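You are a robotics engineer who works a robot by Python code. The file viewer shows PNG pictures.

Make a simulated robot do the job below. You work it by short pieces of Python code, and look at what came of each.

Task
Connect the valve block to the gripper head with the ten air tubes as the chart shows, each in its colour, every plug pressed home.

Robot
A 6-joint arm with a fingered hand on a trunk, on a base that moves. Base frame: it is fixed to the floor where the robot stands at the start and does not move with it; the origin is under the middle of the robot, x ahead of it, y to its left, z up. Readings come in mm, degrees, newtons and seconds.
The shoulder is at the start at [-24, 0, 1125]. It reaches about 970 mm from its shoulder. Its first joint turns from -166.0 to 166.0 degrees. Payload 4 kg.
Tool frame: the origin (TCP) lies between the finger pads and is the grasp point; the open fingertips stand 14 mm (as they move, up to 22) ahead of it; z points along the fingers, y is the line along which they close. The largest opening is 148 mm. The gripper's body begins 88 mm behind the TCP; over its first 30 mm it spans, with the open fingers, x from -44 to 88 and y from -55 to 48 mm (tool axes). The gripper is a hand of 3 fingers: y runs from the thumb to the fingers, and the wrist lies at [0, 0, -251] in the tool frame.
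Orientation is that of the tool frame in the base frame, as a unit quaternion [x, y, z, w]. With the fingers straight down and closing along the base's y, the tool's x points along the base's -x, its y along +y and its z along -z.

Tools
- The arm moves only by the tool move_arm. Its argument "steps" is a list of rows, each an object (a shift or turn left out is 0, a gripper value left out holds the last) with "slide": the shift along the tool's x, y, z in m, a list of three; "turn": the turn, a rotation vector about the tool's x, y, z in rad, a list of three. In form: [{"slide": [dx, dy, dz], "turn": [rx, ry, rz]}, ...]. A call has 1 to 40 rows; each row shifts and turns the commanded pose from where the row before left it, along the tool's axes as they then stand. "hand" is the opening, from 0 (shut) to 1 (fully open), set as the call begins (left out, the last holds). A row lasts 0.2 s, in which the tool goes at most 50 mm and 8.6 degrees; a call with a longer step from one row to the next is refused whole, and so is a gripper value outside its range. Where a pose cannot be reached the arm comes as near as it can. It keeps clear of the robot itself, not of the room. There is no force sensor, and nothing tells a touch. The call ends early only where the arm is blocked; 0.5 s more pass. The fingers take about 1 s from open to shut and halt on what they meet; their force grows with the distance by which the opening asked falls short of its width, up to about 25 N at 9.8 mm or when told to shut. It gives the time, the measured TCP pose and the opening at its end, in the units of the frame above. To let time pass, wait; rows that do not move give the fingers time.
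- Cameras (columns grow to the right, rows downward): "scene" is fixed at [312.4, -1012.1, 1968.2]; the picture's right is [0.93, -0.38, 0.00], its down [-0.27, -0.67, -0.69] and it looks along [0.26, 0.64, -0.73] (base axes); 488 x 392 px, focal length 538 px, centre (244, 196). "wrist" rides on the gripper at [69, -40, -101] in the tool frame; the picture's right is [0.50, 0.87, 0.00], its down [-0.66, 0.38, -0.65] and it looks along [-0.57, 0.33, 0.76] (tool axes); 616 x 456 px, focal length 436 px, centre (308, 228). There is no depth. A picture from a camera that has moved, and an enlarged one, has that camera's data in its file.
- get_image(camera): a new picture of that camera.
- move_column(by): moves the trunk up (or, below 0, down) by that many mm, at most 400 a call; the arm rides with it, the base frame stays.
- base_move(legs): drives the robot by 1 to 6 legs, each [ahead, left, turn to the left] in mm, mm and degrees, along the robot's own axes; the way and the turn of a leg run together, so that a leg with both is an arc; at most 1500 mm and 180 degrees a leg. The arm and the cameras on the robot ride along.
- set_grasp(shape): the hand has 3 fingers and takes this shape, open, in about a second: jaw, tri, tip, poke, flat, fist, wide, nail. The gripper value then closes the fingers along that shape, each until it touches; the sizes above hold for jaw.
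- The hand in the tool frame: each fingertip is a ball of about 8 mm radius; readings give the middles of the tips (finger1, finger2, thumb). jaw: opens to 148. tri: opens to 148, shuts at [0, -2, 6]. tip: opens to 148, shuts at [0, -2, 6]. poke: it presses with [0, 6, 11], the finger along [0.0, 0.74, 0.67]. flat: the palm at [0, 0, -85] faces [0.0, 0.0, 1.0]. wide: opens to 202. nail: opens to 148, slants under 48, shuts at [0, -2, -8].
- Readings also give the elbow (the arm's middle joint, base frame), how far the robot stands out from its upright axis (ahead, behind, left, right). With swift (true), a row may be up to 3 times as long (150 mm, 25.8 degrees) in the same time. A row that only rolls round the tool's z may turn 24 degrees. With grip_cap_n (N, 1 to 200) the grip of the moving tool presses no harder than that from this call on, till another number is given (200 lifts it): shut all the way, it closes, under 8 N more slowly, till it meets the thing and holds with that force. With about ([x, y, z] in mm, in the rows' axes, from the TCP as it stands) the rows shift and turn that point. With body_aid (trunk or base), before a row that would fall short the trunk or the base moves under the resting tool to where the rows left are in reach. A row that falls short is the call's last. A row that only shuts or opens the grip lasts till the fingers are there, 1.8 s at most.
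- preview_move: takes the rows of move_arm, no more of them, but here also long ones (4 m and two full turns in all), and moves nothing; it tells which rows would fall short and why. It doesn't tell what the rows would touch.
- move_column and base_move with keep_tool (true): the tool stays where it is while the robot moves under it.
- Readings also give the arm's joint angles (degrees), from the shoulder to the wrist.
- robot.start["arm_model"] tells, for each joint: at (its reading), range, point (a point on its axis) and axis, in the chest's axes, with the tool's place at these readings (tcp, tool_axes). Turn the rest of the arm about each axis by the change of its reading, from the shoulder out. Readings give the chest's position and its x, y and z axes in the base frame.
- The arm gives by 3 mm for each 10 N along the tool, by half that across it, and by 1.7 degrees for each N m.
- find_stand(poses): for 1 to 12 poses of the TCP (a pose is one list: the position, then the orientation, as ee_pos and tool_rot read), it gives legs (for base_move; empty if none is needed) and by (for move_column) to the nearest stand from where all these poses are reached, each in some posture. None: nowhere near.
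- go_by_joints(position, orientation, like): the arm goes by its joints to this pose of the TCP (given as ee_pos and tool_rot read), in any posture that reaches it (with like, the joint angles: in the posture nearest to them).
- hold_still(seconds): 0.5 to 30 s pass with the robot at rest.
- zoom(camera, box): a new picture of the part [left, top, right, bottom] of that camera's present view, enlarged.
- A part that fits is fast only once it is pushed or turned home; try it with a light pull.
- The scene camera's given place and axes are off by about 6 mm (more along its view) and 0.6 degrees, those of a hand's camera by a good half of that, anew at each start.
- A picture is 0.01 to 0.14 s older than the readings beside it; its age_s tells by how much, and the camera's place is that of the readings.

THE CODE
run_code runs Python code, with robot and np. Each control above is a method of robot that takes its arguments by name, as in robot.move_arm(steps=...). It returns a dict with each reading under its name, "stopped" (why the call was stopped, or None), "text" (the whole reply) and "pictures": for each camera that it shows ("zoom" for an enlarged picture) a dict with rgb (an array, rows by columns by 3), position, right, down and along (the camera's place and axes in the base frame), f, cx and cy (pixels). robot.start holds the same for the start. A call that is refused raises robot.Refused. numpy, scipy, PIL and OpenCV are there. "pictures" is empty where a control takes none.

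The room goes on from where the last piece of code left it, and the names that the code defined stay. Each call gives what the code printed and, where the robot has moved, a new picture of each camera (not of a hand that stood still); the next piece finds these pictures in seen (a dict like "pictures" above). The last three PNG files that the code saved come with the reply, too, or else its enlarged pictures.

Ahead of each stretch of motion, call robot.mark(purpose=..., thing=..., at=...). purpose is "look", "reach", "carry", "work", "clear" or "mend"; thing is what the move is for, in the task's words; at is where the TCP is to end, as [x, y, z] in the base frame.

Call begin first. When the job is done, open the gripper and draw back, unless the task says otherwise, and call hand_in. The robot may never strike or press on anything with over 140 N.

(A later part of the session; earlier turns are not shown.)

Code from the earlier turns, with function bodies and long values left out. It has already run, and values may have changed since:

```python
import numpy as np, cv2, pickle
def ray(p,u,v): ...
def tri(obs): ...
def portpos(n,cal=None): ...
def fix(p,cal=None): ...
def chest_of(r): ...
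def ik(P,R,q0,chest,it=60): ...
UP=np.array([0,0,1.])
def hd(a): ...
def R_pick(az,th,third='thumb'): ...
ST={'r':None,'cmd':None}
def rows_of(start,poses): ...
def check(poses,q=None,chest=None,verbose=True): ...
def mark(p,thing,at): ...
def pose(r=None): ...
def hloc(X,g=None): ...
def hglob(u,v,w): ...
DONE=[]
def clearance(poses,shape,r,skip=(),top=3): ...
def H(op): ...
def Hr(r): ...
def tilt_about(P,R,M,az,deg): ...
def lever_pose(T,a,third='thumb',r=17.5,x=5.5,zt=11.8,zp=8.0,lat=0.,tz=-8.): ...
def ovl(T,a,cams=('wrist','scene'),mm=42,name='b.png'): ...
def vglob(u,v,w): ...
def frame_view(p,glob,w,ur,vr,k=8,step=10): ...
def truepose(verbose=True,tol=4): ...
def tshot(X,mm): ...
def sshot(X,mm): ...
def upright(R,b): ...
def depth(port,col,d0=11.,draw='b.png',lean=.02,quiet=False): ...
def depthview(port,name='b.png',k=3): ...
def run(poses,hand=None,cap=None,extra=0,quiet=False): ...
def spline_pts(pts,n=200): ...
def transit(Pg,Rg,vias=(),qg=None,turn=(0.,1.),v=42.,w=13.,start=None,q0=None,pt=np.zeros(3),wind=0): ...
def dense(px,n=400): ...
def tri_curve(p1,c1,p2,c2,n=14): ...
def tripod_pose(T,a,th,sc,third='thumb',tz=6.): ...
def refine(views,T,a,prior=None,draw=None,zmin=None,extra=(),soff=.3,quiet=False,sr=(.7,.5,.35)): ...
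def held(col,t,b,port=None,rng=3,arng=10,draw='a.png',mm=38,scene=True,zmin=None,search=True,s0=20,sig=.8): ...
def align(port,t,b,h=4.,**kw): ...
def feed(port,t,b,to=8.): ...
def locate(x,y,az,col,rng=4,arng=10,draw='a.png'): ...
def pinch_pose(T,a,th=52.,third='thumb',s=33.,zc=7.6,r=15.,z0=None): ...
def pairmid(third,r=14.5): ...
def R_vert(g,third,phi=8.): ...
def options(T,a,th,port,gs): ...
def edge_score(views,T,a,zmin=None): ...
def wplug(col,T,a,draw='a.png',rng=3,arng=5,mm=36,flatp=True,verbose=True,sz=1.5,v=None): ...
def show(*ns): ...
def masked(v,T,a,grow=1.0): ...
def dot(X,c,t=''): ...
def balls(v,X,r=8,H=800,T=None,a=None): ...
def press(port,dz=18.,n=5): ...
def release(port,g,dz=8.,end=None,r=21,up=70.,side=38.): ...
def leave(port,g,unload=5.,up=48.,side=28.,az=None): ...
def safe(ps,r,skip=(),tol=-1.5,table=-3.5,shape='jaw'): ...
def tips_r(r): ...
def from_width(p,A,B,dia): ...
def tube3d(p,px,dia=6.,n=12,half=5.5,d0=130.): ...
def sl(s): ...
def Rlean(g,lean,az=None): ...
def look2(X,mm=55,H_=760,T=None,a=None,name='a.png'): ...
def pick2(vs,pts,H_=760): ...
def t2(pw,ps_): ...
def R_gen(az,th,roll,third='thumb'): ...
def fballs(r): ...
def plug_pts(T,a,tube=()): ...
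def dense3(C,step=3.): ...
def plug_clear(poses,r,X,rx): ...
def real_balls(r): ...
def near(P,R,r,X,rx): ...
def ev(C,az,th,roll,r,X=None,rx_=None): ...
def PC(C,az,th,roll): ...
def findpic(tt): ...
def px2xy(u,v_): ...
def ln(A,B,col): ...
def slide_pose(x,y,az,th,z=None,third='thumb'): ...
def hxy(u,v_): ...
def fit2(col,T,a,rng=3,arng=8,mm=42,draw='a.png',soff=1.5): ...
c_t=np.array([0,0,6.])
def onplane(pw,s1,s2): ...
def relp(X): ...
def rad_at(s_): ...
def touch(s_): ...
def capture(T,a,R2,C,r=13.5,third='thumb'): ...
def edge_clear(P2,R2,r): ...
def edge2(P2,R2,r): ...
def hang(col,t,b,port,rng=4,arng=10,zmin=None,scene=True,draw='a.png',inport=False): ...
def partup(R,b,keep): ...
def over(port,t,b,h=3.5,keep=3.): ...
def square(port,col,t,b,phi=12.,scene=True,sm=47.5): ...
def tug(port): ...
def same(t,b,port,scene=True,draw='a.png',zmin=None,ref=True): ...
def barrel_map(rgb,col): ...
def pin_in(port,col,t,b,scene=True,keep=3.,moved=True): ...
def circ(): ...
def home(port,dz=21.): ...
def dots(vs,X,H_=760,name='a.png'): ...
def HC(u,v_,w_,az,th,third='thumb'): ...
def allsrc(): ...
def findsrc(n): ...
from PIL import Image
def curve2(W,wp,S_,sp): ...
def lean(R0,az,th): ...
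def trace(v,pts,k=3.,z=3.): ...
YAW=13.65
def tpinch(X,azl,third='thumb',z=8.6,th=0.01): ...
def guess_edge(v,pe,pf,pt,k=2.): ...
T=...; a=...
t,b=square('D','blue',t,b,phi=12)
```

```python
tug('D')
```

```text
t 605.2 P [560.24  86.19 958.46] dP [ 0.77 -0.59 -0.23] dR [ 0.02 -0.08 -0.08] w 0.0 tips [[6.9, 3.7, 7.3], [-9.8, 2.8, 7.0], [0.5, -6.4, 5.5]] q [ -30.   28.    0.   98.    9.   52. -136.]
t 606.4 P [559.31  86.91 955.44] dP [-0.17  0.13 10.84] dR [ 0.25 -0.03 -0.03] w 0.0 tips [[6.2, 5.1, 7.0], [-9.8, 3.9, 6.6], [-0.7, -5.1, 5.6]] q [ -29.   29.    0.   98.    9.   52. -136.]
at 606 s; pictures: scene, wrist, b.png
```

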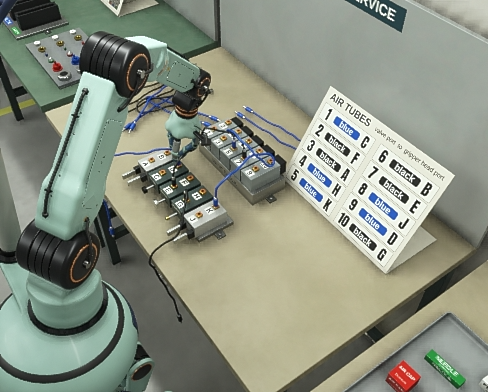

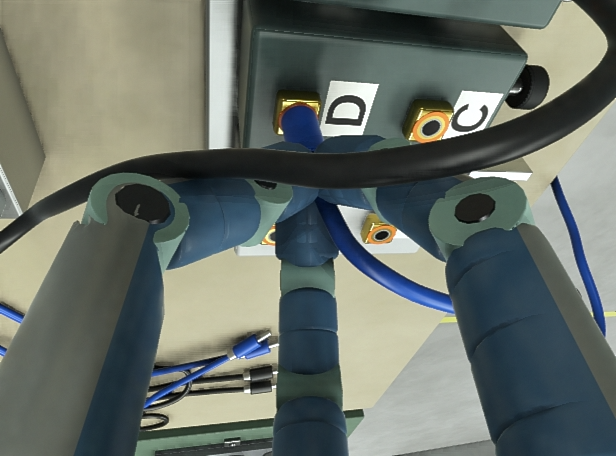

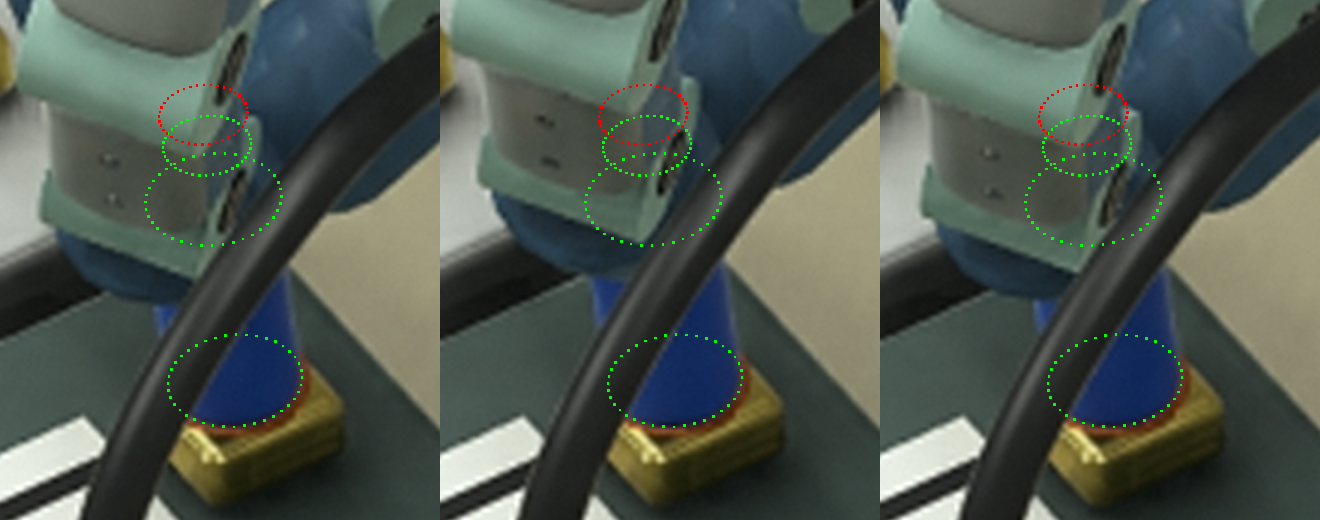

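```python
DONE.append('D')
ps=leave('D',0,unload=5,up=70,side=24,az=35)
mark('clear',ST['thing'],ps[-1][0])
run(ps,hand=Hr(21),cap=200,extra=1)
z=robot.zoom(camera='scene',box=[40,90,240,251])['pictures']['zoom']; Image.fromarray(z['rgb']).resize((1220,980),Image.LANCZOS).save('a.png'); ZZ=fix(z)
```

```text
t 608.1 P [ 577.8    98.8  1019.82] dP [-1.33 -1.75  0.22] dR [-0.07  0.    0.  ] w 27.8 tips [[18.1, 10.9, 6.0], [-19.5, 10.2, 5.4], [0.0, -20.9, 6.2]] q [ -30.   26.    0.   90.    8.   63. -134.]
at 608 s; pictures: scene, wrist, a.png
```

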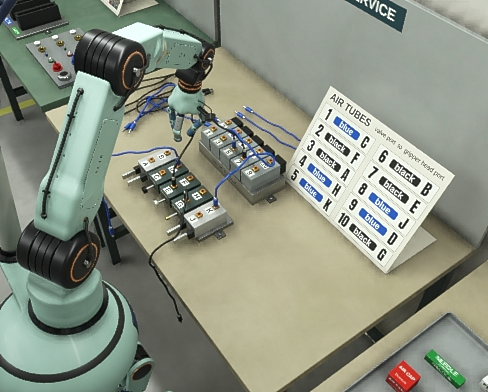

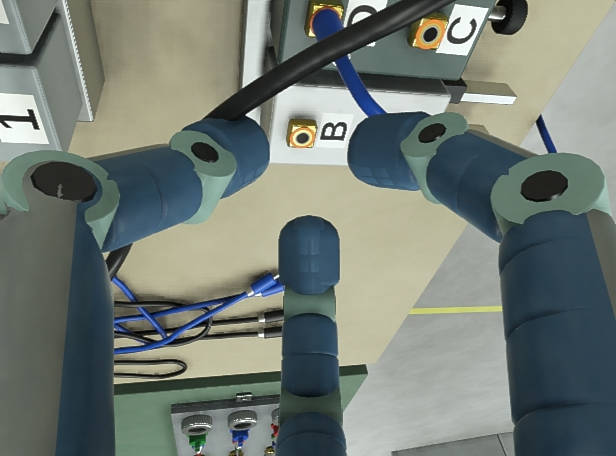

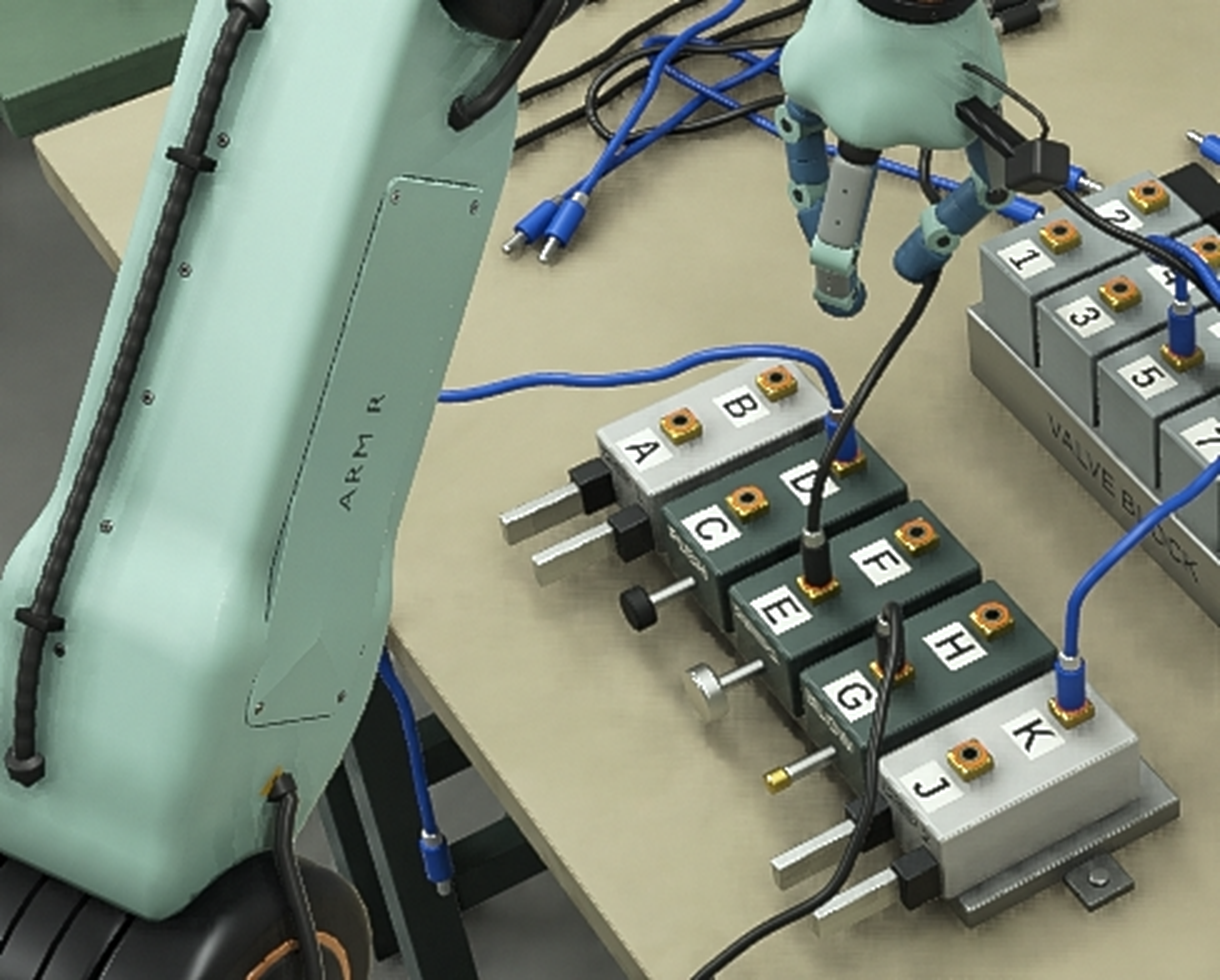

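```python
def onu(v,u,w_,uu):
    d=ray(v,u,w_); o=np.array(v['position']); l0=hloc(o); l1=hloc(o+d); return o+d*(uu-l0[0])/(l1[0]-l0[0])
for uu in (-190,-170,-150,-130): print(uu,hloc(onu(ZZ,431/2.5,833/2.5,uu)).round(),hloc(onu(ZZ,444/2.5,890/2.5,uu)).round(),hloc(onu(ZZ,385/2.5,660/2.5,uu)).round())
X=onu(ZZ,436/2.5,858/2.5,-165); v=sshot(X,45); Image.fromarray(v['rgb']).resize((976,784),Image.LANCZOS).save('a.png'); VS0=v
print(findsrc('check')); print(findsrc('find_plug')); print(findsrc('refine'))
```

```text
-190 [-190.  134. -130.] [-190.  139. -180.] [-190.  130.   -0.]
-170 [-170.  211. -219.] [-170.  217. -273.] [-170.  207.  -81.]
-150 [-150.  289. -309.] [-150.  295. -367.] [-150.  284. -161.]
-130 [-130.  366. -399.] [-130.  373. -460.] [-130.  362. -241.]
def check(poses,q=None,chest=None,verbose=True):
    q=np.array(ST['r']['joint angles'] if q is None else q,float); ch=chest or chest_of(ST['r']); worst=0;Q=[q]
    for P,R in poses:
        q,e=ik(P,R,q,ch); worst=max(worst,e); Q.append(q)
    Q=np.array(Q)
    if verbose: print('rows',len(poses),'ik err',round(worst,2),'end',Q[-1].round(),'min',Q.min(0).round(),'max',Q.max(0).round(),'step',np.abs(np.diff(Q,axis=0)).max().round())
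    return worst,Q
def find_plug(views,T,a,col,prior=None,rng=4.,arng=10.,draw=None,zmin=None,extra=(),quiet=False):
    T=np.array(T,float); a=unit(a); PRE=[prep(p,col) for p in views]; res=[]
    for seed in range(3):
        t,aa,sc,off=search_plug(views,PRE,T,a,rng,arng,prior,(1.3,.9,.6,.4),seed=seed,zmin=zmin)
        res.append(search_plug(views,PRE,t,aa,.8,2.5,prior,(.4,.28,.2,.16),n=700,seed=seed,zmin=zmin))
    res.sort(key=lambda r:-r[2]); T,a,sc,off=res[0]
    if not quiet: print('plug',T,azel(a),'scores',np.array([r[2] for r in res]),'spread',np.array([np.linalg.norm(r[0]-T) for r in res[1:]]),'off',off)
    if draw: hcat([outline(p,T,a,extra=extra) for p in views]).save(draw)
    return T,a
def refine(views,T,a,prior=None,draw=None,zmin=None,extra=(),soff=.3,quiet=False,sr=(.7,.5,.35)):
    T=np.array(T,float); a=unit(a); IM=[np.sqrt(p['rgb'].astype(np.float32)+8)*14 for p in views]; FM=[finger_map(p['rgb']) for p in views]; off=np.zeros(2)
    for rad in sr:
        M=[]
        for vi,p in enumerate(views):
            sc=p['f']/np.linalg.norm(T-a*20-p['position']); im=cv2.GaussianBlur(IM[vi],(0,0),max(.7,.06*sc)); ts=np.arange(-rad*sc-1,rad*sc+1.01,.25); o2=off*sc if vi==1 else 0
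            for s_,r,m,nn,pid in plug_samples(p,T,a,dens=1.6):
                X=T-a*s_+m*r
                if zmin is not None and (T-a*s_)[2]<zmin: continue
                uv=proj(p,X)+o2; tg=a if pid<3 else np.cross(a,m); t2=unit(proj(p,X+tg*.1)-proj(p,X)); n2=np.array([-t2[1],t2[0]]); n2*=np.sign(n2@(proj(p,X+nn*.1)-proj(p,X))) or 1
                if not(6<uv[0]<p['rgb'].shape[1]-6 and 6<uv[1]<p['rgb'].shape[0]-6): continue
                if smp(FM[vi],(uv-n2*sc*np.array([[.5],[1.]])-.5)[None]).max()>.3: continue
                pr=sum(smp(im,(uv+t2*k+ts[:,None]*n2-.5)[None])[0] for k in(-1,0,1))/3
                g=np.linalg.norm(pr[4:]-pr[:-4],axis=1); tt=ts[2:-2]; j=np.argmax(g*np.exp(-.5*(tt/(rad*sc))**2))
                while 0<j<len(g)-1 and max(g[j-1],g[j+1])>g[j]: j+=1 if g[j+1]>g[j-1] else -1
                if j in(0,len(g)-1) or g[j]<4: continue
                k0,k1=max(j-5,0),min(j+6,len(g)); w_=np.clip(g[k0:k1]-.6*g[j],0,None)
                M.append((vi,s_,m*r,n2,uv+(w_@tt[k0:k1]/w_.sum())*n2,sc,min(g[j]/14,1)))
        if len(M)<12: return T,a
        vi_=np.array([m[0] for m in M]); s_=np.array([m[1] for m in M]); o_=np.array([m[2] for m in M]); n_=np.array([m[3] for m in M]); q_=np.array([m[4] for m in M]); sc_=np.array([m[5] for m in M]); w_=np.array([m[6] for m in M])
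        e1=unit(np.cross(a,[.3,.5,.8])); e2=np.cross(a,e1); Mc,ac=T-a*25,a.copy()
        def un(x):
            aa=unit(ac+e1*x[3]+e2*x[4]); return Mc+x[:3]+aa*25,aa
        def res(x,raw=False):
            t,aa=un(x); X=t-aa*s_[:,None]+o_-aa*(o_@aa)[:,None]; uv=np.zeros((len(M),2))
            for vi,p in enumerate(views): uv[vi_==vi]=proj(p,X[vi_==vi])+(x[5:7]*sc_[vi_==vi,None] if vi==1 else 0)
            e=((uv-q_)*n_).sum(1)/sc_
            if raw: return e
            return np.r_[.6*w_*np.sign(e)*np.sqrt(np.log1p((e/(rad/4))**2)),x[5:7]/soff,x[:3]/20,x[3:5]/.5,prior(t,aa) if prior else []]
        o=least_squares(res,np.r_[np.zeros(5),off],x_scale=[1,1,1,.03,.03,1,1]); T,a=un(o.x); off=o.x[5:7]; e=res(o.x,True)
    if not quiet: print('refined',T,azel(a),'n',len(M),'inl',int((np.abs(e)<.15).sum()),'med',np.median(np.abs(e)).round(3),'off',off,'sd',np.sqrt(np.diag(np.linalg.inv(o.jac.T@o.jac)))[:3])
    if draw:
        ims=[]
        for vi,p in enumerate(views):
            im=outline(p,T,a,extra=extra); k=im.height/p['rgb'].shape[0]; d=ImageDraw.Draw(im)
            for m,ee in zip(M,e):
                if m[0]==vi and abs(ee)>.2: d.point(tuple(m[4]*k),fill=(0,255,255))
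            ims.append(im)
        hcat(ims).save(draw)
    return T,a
at 608 s; pictures: a.png
```

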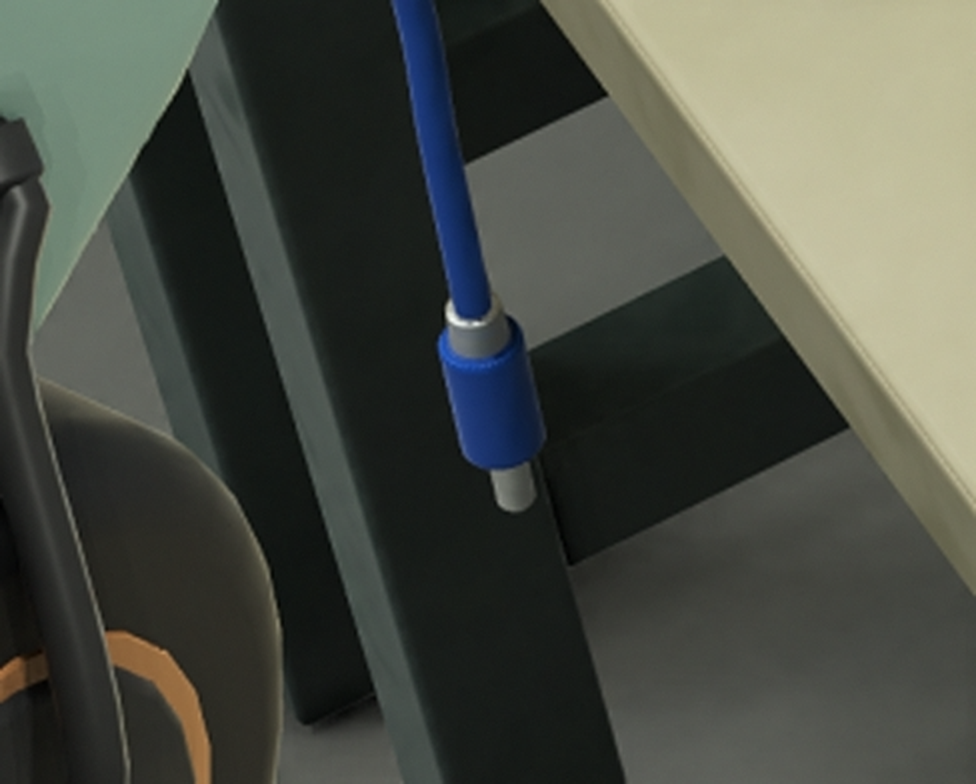

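```python
P,R=pose(); ST['cmd']=(P,R)
Rg=R_pick(180+YAW,-38); Cg=hglob(-245,180,-165)
ps=transit(Cg-Rg@c_t,Rg,vias=[hglob(-10,90,215),hglob(-170,140,200),hglob(-290,175,70),hglob(-280,180,-90)],pt=c_t,v=42,turn=(.05,.95))
safe(ps,20)
print([hloc(p[0]+p[1]@[0,0,-251]).round().tolist() for p in ps][::2])
```

```text
roll 157.0 fails 8.5 [ -92.    6.    0.   90.  -93.   35. -134.] [-30.  68.   0. 129.   8.  63. 172.]
roll -203.0 fails 7.7 [ -92.    6.    0.   90.  -93.   35. -172.] [ -30.   68.    0.  129.    8.   63. -134.]
Traceback (most recent call last):
  File "code362", line 3, in <module>
    ps=transit(Cg-Rg@c_t,Rg,vias=[hglob(-10,90,215),hglob(-170,140,200),hglob(-290,175,70),hglob(-280,180,-90)],pt=c_t,v=42,turn=(.05,.95))
RuntimeError: no way
at 608 s; pictures: none, as the robot has not moved
```

```python
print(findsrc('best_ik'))
ch=chest_of(ST['r']); q0=np.array(ST['r']['joint angles'])
print([ (j['range']) for j in robot.start['arm_model']['joints']] if 'joints' in robot.start['arm_model'] else robot.start['arm_model'])
for third in ('thumb','f1','f2'):
    for az in (150,180,210):
        Rg=R_pick(az+YAW,-35,third); best=None
        for q7 in (-120,0,120):
            q,e=ik(Cg-Rg@c_t,Rg,np.array([-85,60,0,120,-70,40,q7]),ch)
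            if best is None or e<best[0]: best=(e,q)
        print(third,az,round(best[0],1),best[1].round())
```

```text
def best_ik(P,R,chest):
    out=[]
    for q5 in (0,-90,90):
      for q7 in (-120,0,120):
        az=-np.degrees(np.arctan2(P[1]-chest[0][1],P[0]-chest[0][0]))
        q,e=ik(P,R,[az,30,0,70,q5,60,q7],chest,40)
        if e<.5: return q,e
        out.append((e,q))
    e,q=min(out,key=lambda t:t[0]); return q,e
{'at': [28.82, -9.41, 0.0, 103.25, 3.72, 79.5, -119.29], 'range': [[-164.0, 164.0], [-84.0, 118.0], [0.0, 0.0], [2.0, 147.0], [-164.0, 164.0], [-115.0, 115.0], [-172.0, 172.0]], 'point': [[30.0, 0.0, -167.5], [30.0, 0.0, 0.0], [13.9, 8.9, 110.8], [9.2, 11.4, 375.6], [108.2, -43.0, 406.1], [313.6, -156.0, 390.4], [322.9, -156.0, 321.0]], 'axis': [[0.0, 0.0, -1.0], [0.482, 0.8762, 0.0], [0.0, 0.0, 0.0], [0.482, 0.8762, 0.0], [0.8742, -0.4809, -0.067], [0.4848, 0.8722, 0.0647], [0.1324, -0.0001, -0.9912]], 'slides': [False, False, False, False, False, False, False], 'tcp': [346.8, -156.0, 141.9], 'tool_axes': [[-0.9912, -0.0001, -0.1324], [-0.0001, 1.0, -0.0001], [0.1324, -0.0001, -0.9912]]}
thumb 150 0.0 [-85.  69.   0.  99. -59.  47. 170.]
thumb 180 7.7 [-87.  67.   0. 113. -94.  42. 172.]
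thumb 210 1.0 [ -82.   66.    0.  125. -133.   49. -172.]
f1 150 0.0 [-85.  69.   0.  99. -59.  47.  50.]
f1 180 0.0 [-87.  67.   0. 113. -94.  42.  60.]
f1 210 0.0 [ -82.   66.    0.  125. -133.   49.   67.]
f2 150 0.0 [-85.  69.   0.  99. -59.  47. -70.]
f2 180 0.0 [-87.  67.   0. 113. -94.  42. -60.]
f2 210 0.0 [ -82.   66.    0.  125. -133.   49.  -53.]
at 608 s; pictures: none, as the robot has not moved
```

```python
Cq=hglob(-176,185,-188)
for th in (32,42,52):
    for az in (120,130,140,150,160):
        Rg=R_pick(az+YAW,-th); q,e=ik(Cq-Rg@c_t,Rg,np.array([-85,69,0,99,-50,47,160]),ch)
        print(th,az,round(e,1),q.round(),clearance([(Cq-Rg@c_t,Rg)],'jaw',17,top=1))
```

```text
32 120 0.0 [-72.  74.   0.  82. -39.  53. 165.] [('table', (4.1, 'wrist', 0))]
32 130 0.0 [-73.  72.   0.  86. -46.  50. 164.] [('table', (13.7, 'palm', 0))]
32 140 0.0 [-74.  71.   0.  91. -54.  46. 164.] [('table', (19.8, 'palm', 0))]
32 150 0.1 [-75.  70.   0.  96. -64.  43. 165.] [('table', (25.1, 'palm', 0))]
32 160 0.0 [-76.  69.   0. 100. -75.  41. 168.] [('table', (29.1, 'palm', 0))]
42 120 0.0 [-74.  80.   0.  72. -39.  66. 164.] [('table', (16.5, 'wrist', 0))]
42 130 0.0 [-76.  78.   0.  78. -46.  62. 164.] [('table', (31.8, 'palm', 0))]
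42 140 0.0 [-78.  77.   0.  84. -54.  58. 165.] [('table', (39.4, 'palm', 0))]
42 150 0.0 [-79.  75.   0.  90. -64.  54. 167.] [('table', (46.0, 'palm', 0))]
42 160 0.0 [-80.  74.   0.  96. -75.  51. 170.] [('table', (51.1, 'palm', 0))]
52 120 0.0 [-76.  88.   0.  59. -40.  80. 163.] [('table', (31.8, 'wrist', 0))]
52 130 0.0 [-78.  85.   0.  67. -46.  74. 163.] [('table', (50.9, 'palm', 0))]
52 140 0.0 [-80.  83.   0.  75. -54.  69. 165.] [('table', (59.5, 'palm', 0))]
52 150 0.0 [-82.  81.   0.  83. -63.  65. 167.] [('table', (67.1, 'palm', 0))]
52 160 0.0 [-83.  80.   0.  90. -73.  62. 171.] [('table', (72.9, 'palm', 0))]
at 608 s; pictures: none, as the robot has not moved
```

```python
P,R=pose(); ST['cmd']=(P,R)
Rg=R_pick(142+YAW,-36); Cg=hglob(-232,222,-172)
ps=transit(Cg-Rg@c_t,Rg,vias=[hglob(-10,95,215),hglob(-170,170,200),hglob(-275,225,70),hglob(-262,230,-90)],pt=c_t,v=42,turn=(.05,.95))
safe(ps,20)
mark('reach',ST['thing'],hglob(-176,185,-188))
run(ps,hand=Hr(24),extra=1)
```

```text
roll -162.0 fails 26.1 [ -86.   13.    0.   84.  -48.   52. -172.] [ -30.   74.    0.  110.    8.   63. -134.]
transit rows 23 roll 198.0 end [-83.  74.   0.  84. -48.  55. 162.] min [ -86.   13.    0.   84.  -48.   52. -134.] max [-30.  74.   0. 110.   8.  63. 162.] step 20.0
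[('table', (54.1, 'f12', 18)), ('plugD', (56.6, 'f10', 0)), ('plugE', (90.3, 'f10', 0)), ('fitD', (92.8, 'th0', 0))]
t 611.4 P [257.68 169.45 949.25] dP [ -8.32 -12.72 267.2 ] dR [-26.43  29.75  73.11] w 32.3 tips [[20.0, 12.4, 6.1], [-21.0, 11.4, 6.7], [0.5, -23.8, 6.2]] q [-81.  30.   0. 107. -27.  53.  57.]
at 611 s; pictures: scene, wrist
```

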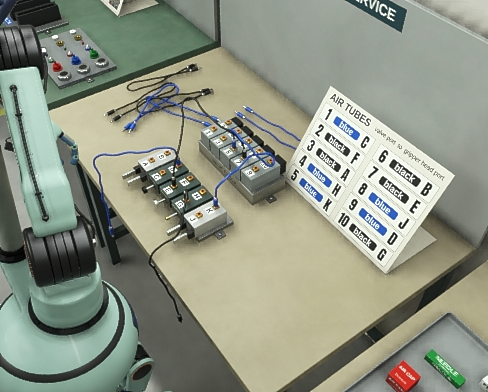

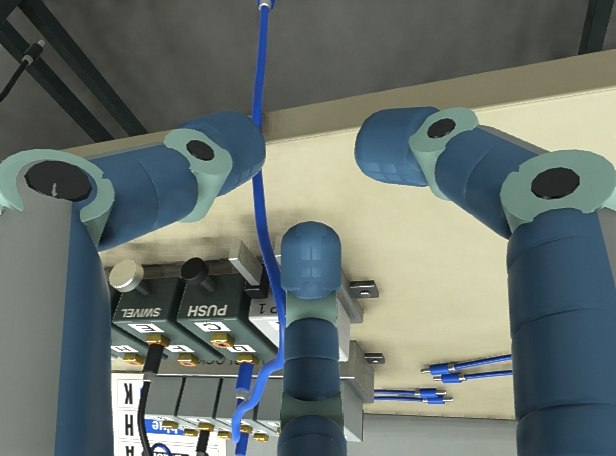

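```python
print(ST['r']['text'])
truepose(); W=ST['cam']
Fp,e=tri([(W,264,5),(VS0,473/2,310/2)])[:2]; print(hloc(Fp),e)
z=robot.zoom(camera='scene',box=[60,130,190,234])['pictures']['zoom']; Image.fromarray(z['rgb']).resize((976,784),Image.LANCZOS).save('a.png'); ZZ=fix(z)
```

```text
time: 611.4
ee_pos: [256.7, 169.8, 950.3]
tool_rot: [0.281, 0.949, -0.021, 0.142]
grip_width: 32.3
shape: jaw
fingertips: [[20.0, 12.4, 6.1], [-21.0, 11.4, 6.7], [0.5, -23.8, 6.2]]
joint angles: [-81.1, 30.5, 0.0, 107.3, -27.4, 53.0, 56.9]
elbow: [242.7, -52.0, 1424.8]
out of reach, approached as far as the arm can: row 14 (row 14: the arm would meet the robot's body; short by 38.0 mm and 12.0 degrees)
joints allow a turn about the tool's z of: [110.0, -220.0]
trunk travel left (down, up): [-277.0, 39.0]
robot x, y, heading: [239.9, -277.8, 13.3]
stands out: [260.0, 276.0, 531.0, 260.0]
chest position: [191.9, -289.9, 1132.0]
chest axes: [[0.9651, 0.2277, -0.1296], [-0.2296, 0.9733, 0.0002], [0.1262, 0.0296, 0.9916]]
no ports seen
[-189.78  136.28 -132.88] [np.float64(0.7320580078761652), np.float64(0.7320580078761707)]
at 611 s; pictures: a.png
```

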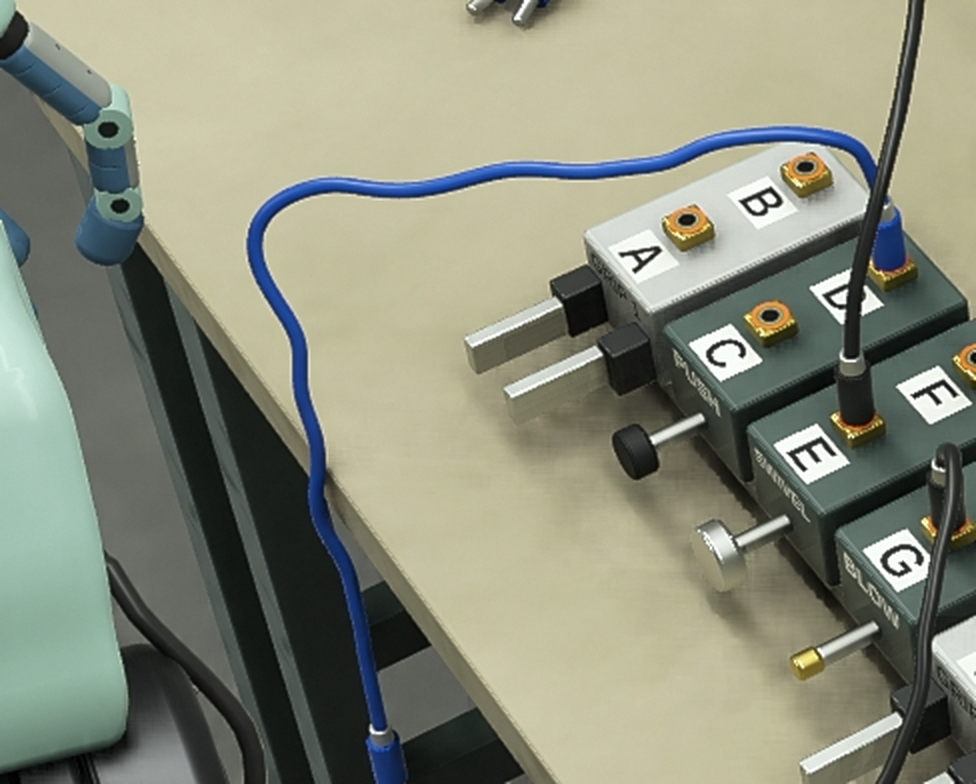

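```python
ST['cmd']=pose()
_run0=run
def run(poses,hand=None,cap=None,extra=0,quiet=False):
    r=_run0(poses,hand,cap,extra,quiet)
    if 'out of reach' in r['text']:
        ST['cmd']=pose(); raise RuntimeError([l for l in r['text'].split('\n') if 'out of reach' in l][0])
    return r
def preview(ps,start=None):
    r=robot.preview_move(steps=rows_of(start or ST['cmd'],ps)); return r['text']
Cq=Fp+UP*5
for az,th in ((142,32),(160,32),(120,40),(100,35)):
    Rg=R_pick(az+YAW,-th); C=Cq+hd(az+YAW)*45
    try:
        ps=transit(C-Rg@c_t,Rg,pt=c_t,v=42); ps+= [(Cq-Rg@c_t,Rg)]
        print(az,th,preview(ps))
    except RuntimeError as e: print(az,e)
z=robot.zoom(camera='scene',box=[0,100,200,392])['pictures']['zoom']; Image.fromarray(z['rgb']).resize((z['rgb'].shape[1]*2,z['rgb'].shape[0]*2),Image.LANCZOS).save('a.png')
```

```text
transit rows 9 roll 81.0 end [-81.  62.   0. 104. -53.  45. 168.] min [-81.  30.   0. 104. -53.  45.  57.] max [-81.  62.   0. 109. -27.  53. 168.] step 16.0
142 32 every row is in reach
fingertips at the last pose, as now bent (base frame): [[348.0, 123.0, 729.0], [331.0, 85.0, 729.0], [312.0, 117.0, 710.0]]
roll 65.0 fails 2.3 [-83.  30.   0. 107. -73.  40.  57.] [-81.  60.   0. 115. -27.  53. 172.]
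roll -295.0 fails 13.6 [ -83.   30.    0.  107.  -73.   40. -172.] [-81.  60.   0. 115. -27.  53.  57.]
160 no way
transit rows 12 roll 101.0 end [-78.  69.   0.  85. -36.  63. 167.] min [-81.  30.   0.  85. -36.  53.  57.] max [-78.  69.   0. 107. -27.  63. 167.] step 12.0
120 40 every row is in reach
fingertips at the last pose, as now bent (base frame): [[351.0, 116.0, 730.0], [322.0, 88.0, 730.0], [318.0, 122.0, 707.0]]
transit rows 13 roll 120.0 end [-71.  69.   0.  80. -25.  64. 171.] min [-81.  30.   0.  80. -28.  53.  57.] max [-71.  69.   0. 107. -25.  64. 171.] step 11.0
100 35 every row is in reach
fingertips at the last pose, as now bent (base frame): [[353.0, 108.0, 730.0], [315.0, 91.0, 730.0], [322.0, 127.0, 709.0]]
at 611 s; pictures: scene, wrist, a.png
```

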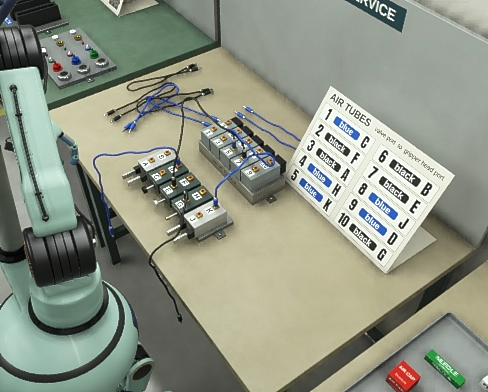

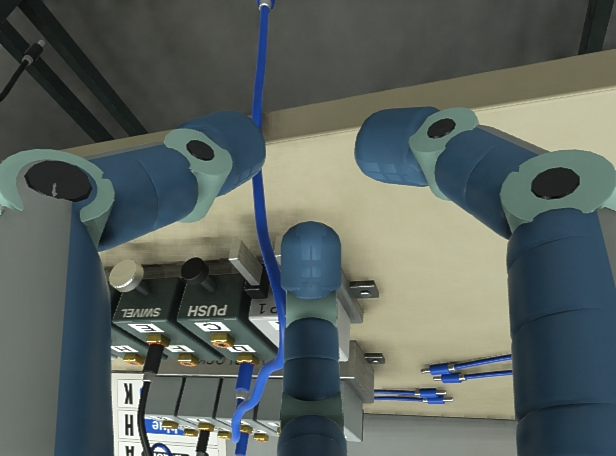

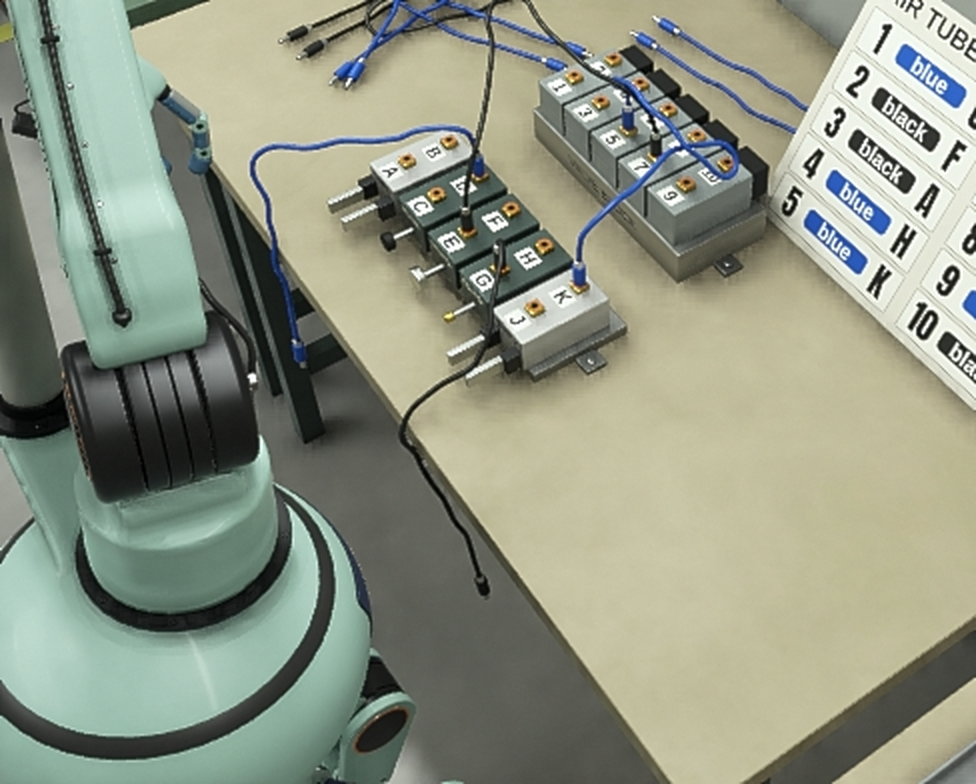

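```python
Rg=R_pick(138+YAW,-33); C=Cq+hd(138+YAW)*38+UP*4
ps=safe(transit(C-Rg@c_t,Rg,vias=[hglob(-240,195,-20)],pt=c_t,v=36),24)
print(preview(ps))
mark('reach',ST['thing'],Cq)
run(ps,extra=1)
truepose(verbose=False); a=-UP; T=Fp+a*45
vs=look2(T-a*35,55,T=T,a=a)
```

```text
transit rows 10 roll 85.0 end [-80.  62.   0. 102. -50.  48. 168.] min [-81.  30.   0. 102. -50.  47.  57.] max [-80.  62.   0. 108. -27.  53. 168.] step 14.0
[('table', (14.6, 'f12', 7)), ('bar', (101.4, 'f21', 3)), ('plate', (136.6, 'f12', 8)), ('carrier', (137.6, 'f12', 8))]
would fall short: row 2, 3, 4, 5, 6, 7, 8, 9, 10 (row 2: the arm would meet the robot's body; short by 11.0 mm and 4.0 degrees; another posture of the arm reaches the last pose; with body_aid the robot looks for a place from which the rows are in reach)
fingertips at the last pose, as now bent (base frame): [[315.0, 140.0, 733.0], [296.0, 104.0, 733.0], [279.0, 137.0, 714.0]]
t 611.9 P [258.32 170.38 943.54] dP [-35.84  43.4  213.19] dR [-24.42  27.52  75.79] w 32.3 tips [[20.0, 12.4, 6.1], [-21.0, 11.4, 6.7], [0.5, -23.8, 6.2]] q [-81.  31.   0. 107. -28.  53.  60.]
Traceback (most recent call last):
  File "code368", line 5, in <module>
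    run(ps,extra=1)
    ~~~^^^^^^^^^^^^
  File "code367", line 6, in run
    ST['cmd']=pose(); raise RuntimeError([l for l in r['text'].split('\n') if 'out of reach' in l][0])
                      ^^^^^^^^^^^^^^^^^^^^^^^^^^^^^^^^^^^^^^^^^^^^^^^^^^^^^^^^^^^^^^^^^^^^^^^^^^^^^^^^
RuntimeError: out of reach, approached as far as the arm can: row 2 (row 2: the arm would meet the robot's body; short by 21.0 mm and 8.0 degrees)
at 612 s; pictures: scene, wrist
```

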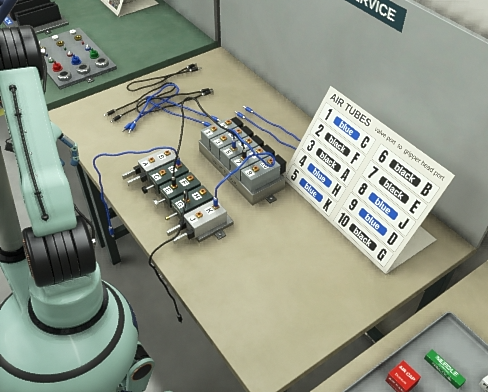

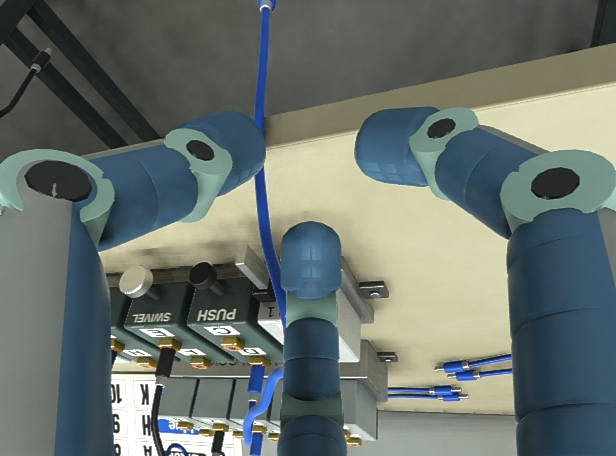

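```python
def ok(ps):
    s_=preview(ps[:40])
    if not s_.startswith('every row'): raise RuntimeError(s_.split('\n')[0])
    return ps
Rg=R_pick(130+YAW,-33); C=Cq+hd(130+YAW)*36+UP*4
ps=safe(transit(C-Rg@c_t,Rg,vias=[hglob(-228,195,0)],pt=c_t,v=36),24)
print(check(ps)[1][:,0].round(1))
ok(ps)
mark('reach',ST['thing'],Cq)
run(ps,extra=1)
truepose(verbose=False); a=-UP; T=Fp+a*45
vs=look2(T-a*35,55,T=T,a=a)
```

```text
transit rows 10 roll 90.0 end [-78.  63.   0.  98. -44.  50. 167.] min [-81.  31.   0.  98. -44.  49.  60.] max [-78.  63.   0. 107. -28.  53. 167.] step 14.0
[('table', (1.1, 'f12', 6)), ('bar', (91.6, 'f21', 3)), ('plate', (125.9, 'f12', 7)), ('carrier', (126.5, 'f12', 7))]
rows 10 ik err 0.06 end [-78.  63.   0.  98. -44.  50. 167.] min [-81.  31.   0.  98. -44.  49.  60.] max [-78.  63.   0. 107. -28.  53. 167.] step 14.0
[-81.2 -80.8 -80.5 -80.  -79.6 -79.2 -78.9 -78.5 -78.1 -77.8 -77.7]
t 614.3 P [301.57 128.84 730.81] dP [ 2.72 -1.82  0.46] dR [ 0.21 -0.06  0.18] w 32.3 tips [[20.0, 12.4, 6.1], [-21.0, 11.4, 6.7], [0.5, -23.8, 6.2]] q [-78.  62.   0.  99. -45.  50. 168.]
at 614 s; pictures: scene, wrist, a.png
```

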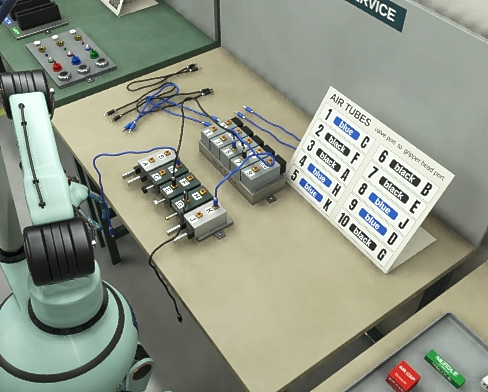

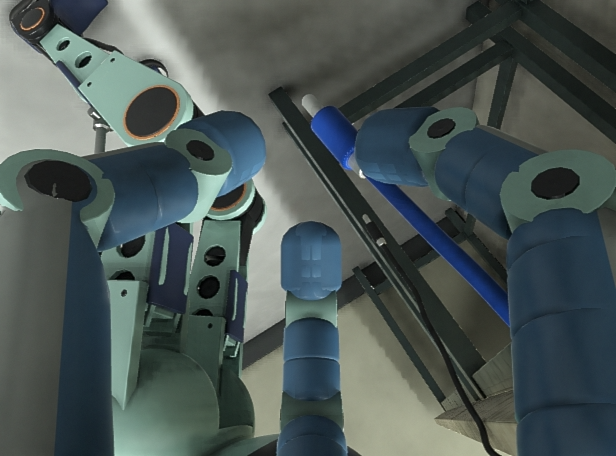

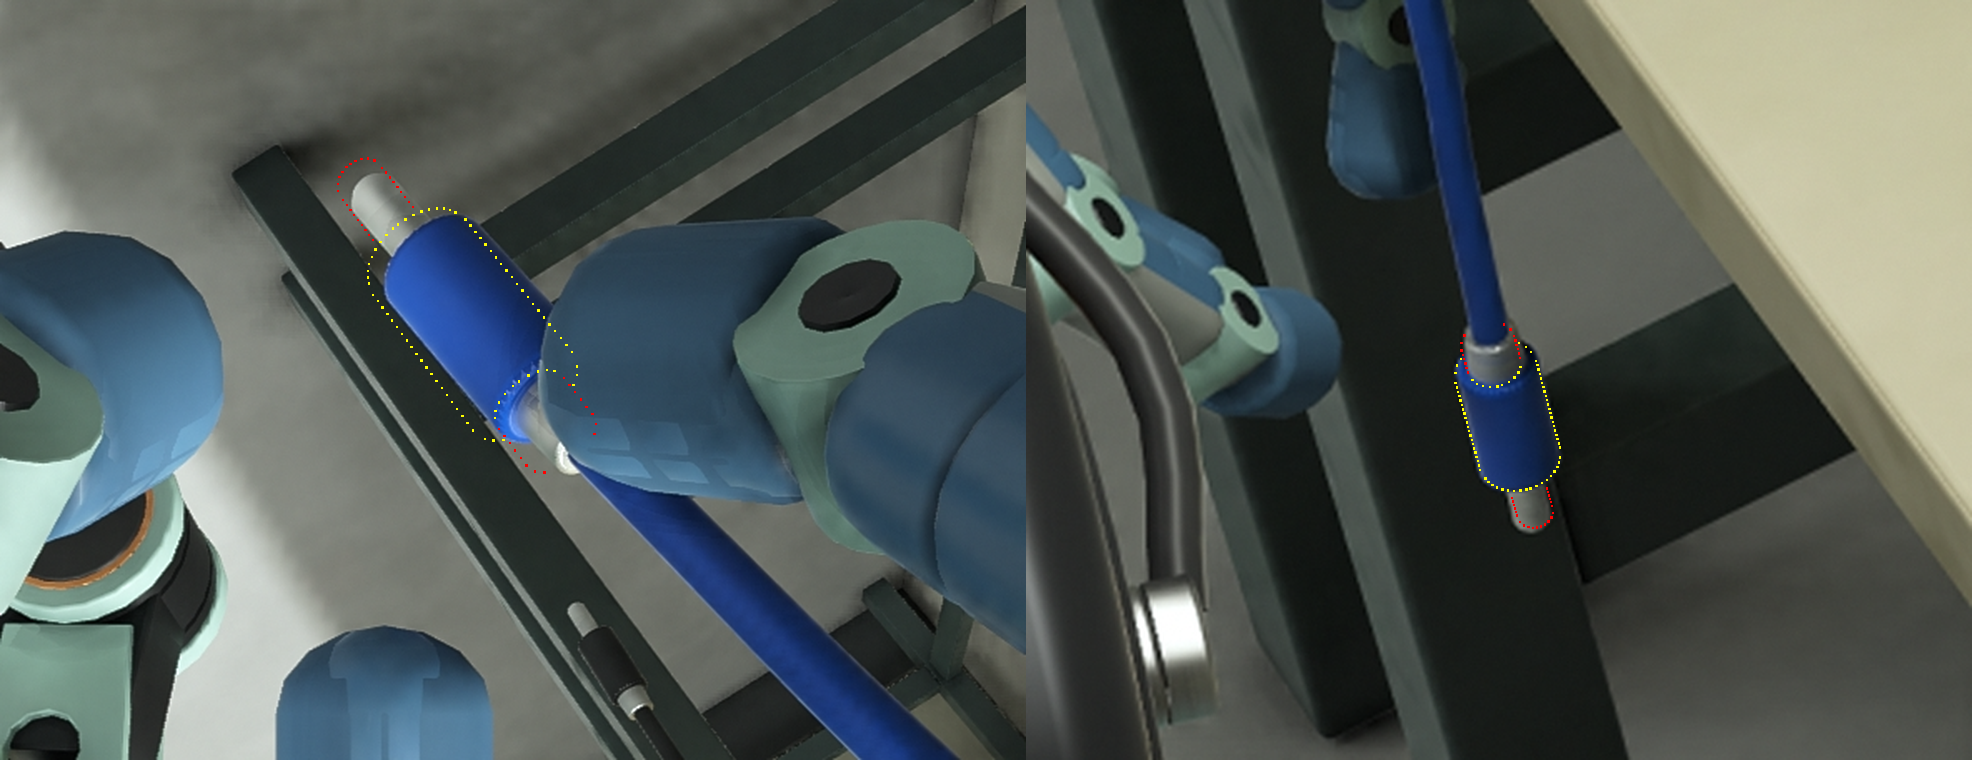

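```python
T,a=fit2('blue',T,a,rng=4,arng=10)
P,R=pose()
for az,th in ((130,33),(130,29),(136,33),(136,36),(140,30)):
    R2=R_pick(az+YAW,-th); C=T-a*50.5
    print(az,th,'phi',np.degrees(np.arccos(R2[:,2]@a)).round(),(R2.T@a).round(2),capture(T,a,R2,C),clearance([(C-R2@c_t,R2)],'jaw',18,top=1),ik(C-R2@c_t,R2,np.array(ST['r']['joint angles']),ch)[0].round())
```

```text
refined [331.36 105.89 672.92] (-110.3, -86.1) n 183 inl 137 med 0.079 off [0.51 0.46] sd [0.16 0.36 0.29]
tip H [-189.3  134.6 -176.3] (-110.3, -86.1) s50 [-187.4  137.4 -126.4]
f1: s 61.3 lat -17.2 up -22.6 z -116.7 | f2: s 57.4 lat -28.9 up 16.5 z -117.9 | th: s 40.8 lat -51.7 up -13.6 z -136.5 r [23.5 23.9 23.8] tz [6.1 6.7 6.2]
130 33 phi 32.0 [-0.06 -0.53  0.85] (np.float64(4.782828927706499), array([54.82, 53.3 , 43.38])) [('table', (3.1, 'f12', 0))] [-74.  61.   0. 102. -49.  47. 169.]
130 29 phi 28.0 [-0.06 -0.47  0.88] (np.float64(5.707949473531631), array([54.41, 52.89, 44.19])) [('table', (-2.8, 'cam', 0))] [-73.  59.   0. 105. -49.  43. 169.]
136 33 phi 33.0 [-0.07 -0.53  0.84] (np.float64(4.639831914284953), array([54.88, 53.32, 43.3 ])) [('table', (5.7, 'f12', 0))] [-75.  61.   0. 105. -54.  46. 169.]
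136 36 phi 35.0 [-0.07 -0.58  0.81] (np.float64(3.581628887644081), array([55.17, 53.62, 42.71])) [('table', (9.0, 'f12', 0))] [-76.  62.   0. 103. -54.  49. 170.]
140 30 phi 30.0 [-0.07 -0.49  0.87] (np.float64(5.427973465041866), array([54.61, 53.04, 43.85])) [('table', (4.3, 'f12', 0))] [-74.  59.   0. 108. -58.  41. 169.]
at 614 s; pictures: a.png
```

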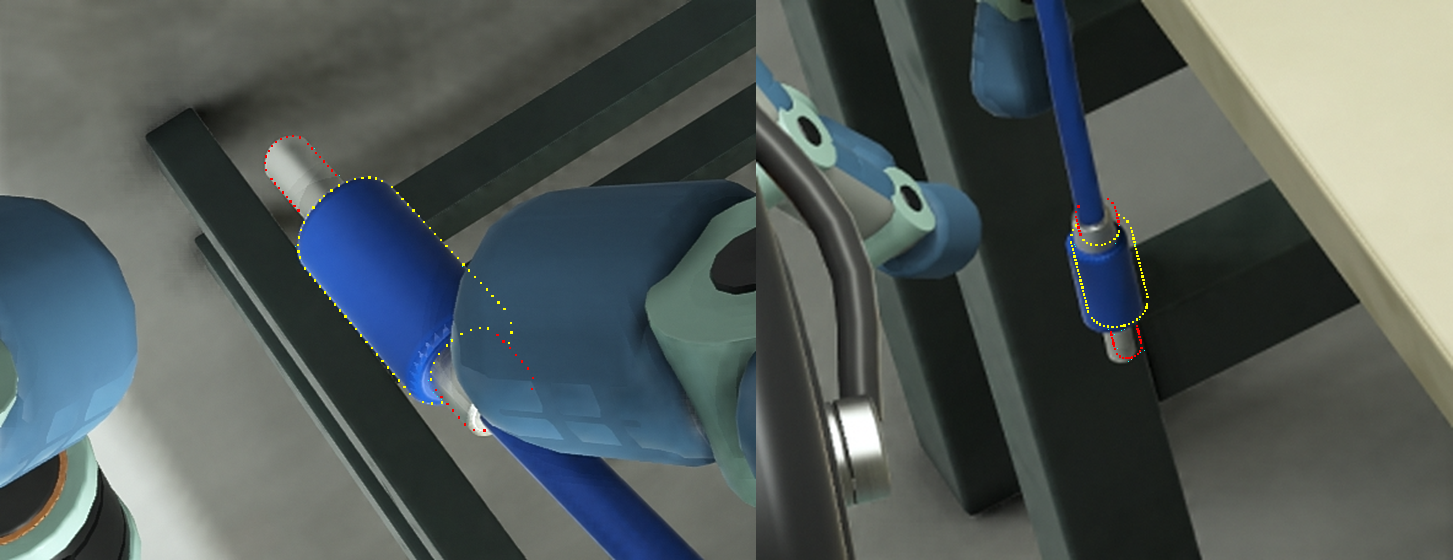

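```python
def cage_to(T,a,R2,s=50.5,r=18,via=None,v=11):
    P,R=pose(); ST['cmd']=(P,R); C=T-a*s
    ps=transit(C-R2@c_t,R2,vias=via or [],pt=c_t,v=v,w=5); Xp_,rx=plug_pts(T,a)
    print([near(p[0],p[1],r,Xp_,rx)[:2] for p in ps]); safe(ps,r); ok(ps)
    run(ps,hand=Hr(r),extra=1)
def cage_check(col,T,a,s=50.5,rng=2.5):
    truepose(verbose=False); T,a=fit2(col,T,a,rng=rng,arng=6); P,R=pose(); d=circ()-(T-a*s)
    print('centre off: along',(d@a).round(1),'tool xy',(R.T@(d-a*(d@a))).round(1)); return T,a
R2=R_pick(134+YAW,-34)
cage_to(T,a,R2,r=19)
T,a=cage_check('blue',T,a)
```

```text
transit rows 5 roll -3.0 end [-75.  61.   0. 103. -52.  47. 169.] min [-78.  61.   0.  99. -52.  47. 168.] max [-75.  62.   0. 103. -45.  50. 169.] step 2.0
[(16.9, 'f10'), (11.8, 'f10'), (8.5, 'f20'), (5.8, 'th0'), (1.6, 'th0')]
[('table', (5.7, 'f12', 4)), ('bar', (85.6, 'palm', 4)), ('plate', (111.0, 'f12', 4)), ('carrier', (113.1, 'f12', 4))]
t 615.8 P [326.74 112.3  729.47] dP [-2.96  1.41  1.2 ] dR [ 0.03  0.03 -0.05] w 21.7 tips [[16.3, 8.9, 6.1], [-15.6, 8.5, 6.5], [0.2, -19.0, 6.4]] q [-75.  62.   0. 103. -52.  48. 169.]
refined [328.93 105.05 673.  ] (-121.1, -86.2) n 204 inl 131 med 0.068 off [ 1.07 -0.09] sd [0.15 0.36 0.33]
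tip H [-191.8  134.4 -176.2] (-121.1, -86.2) s50 [-189.5  136.7 -126.3]
f1: s 57.7 lat 5.5 up -17.4 z -119.8 | f2: s 55.0 lat 4.7 up 14.4 z -120.4 | th: s 40.8 lat -17.8 up -2.9 z -135.7 r [18.6 17.8 19. ] tz [6.1 6.5 6.4]
centre off: along -0.7 tool xy [ 2.  -2.2 -1.3]
at 616 s; pictures: scene, wrist, a.png
```

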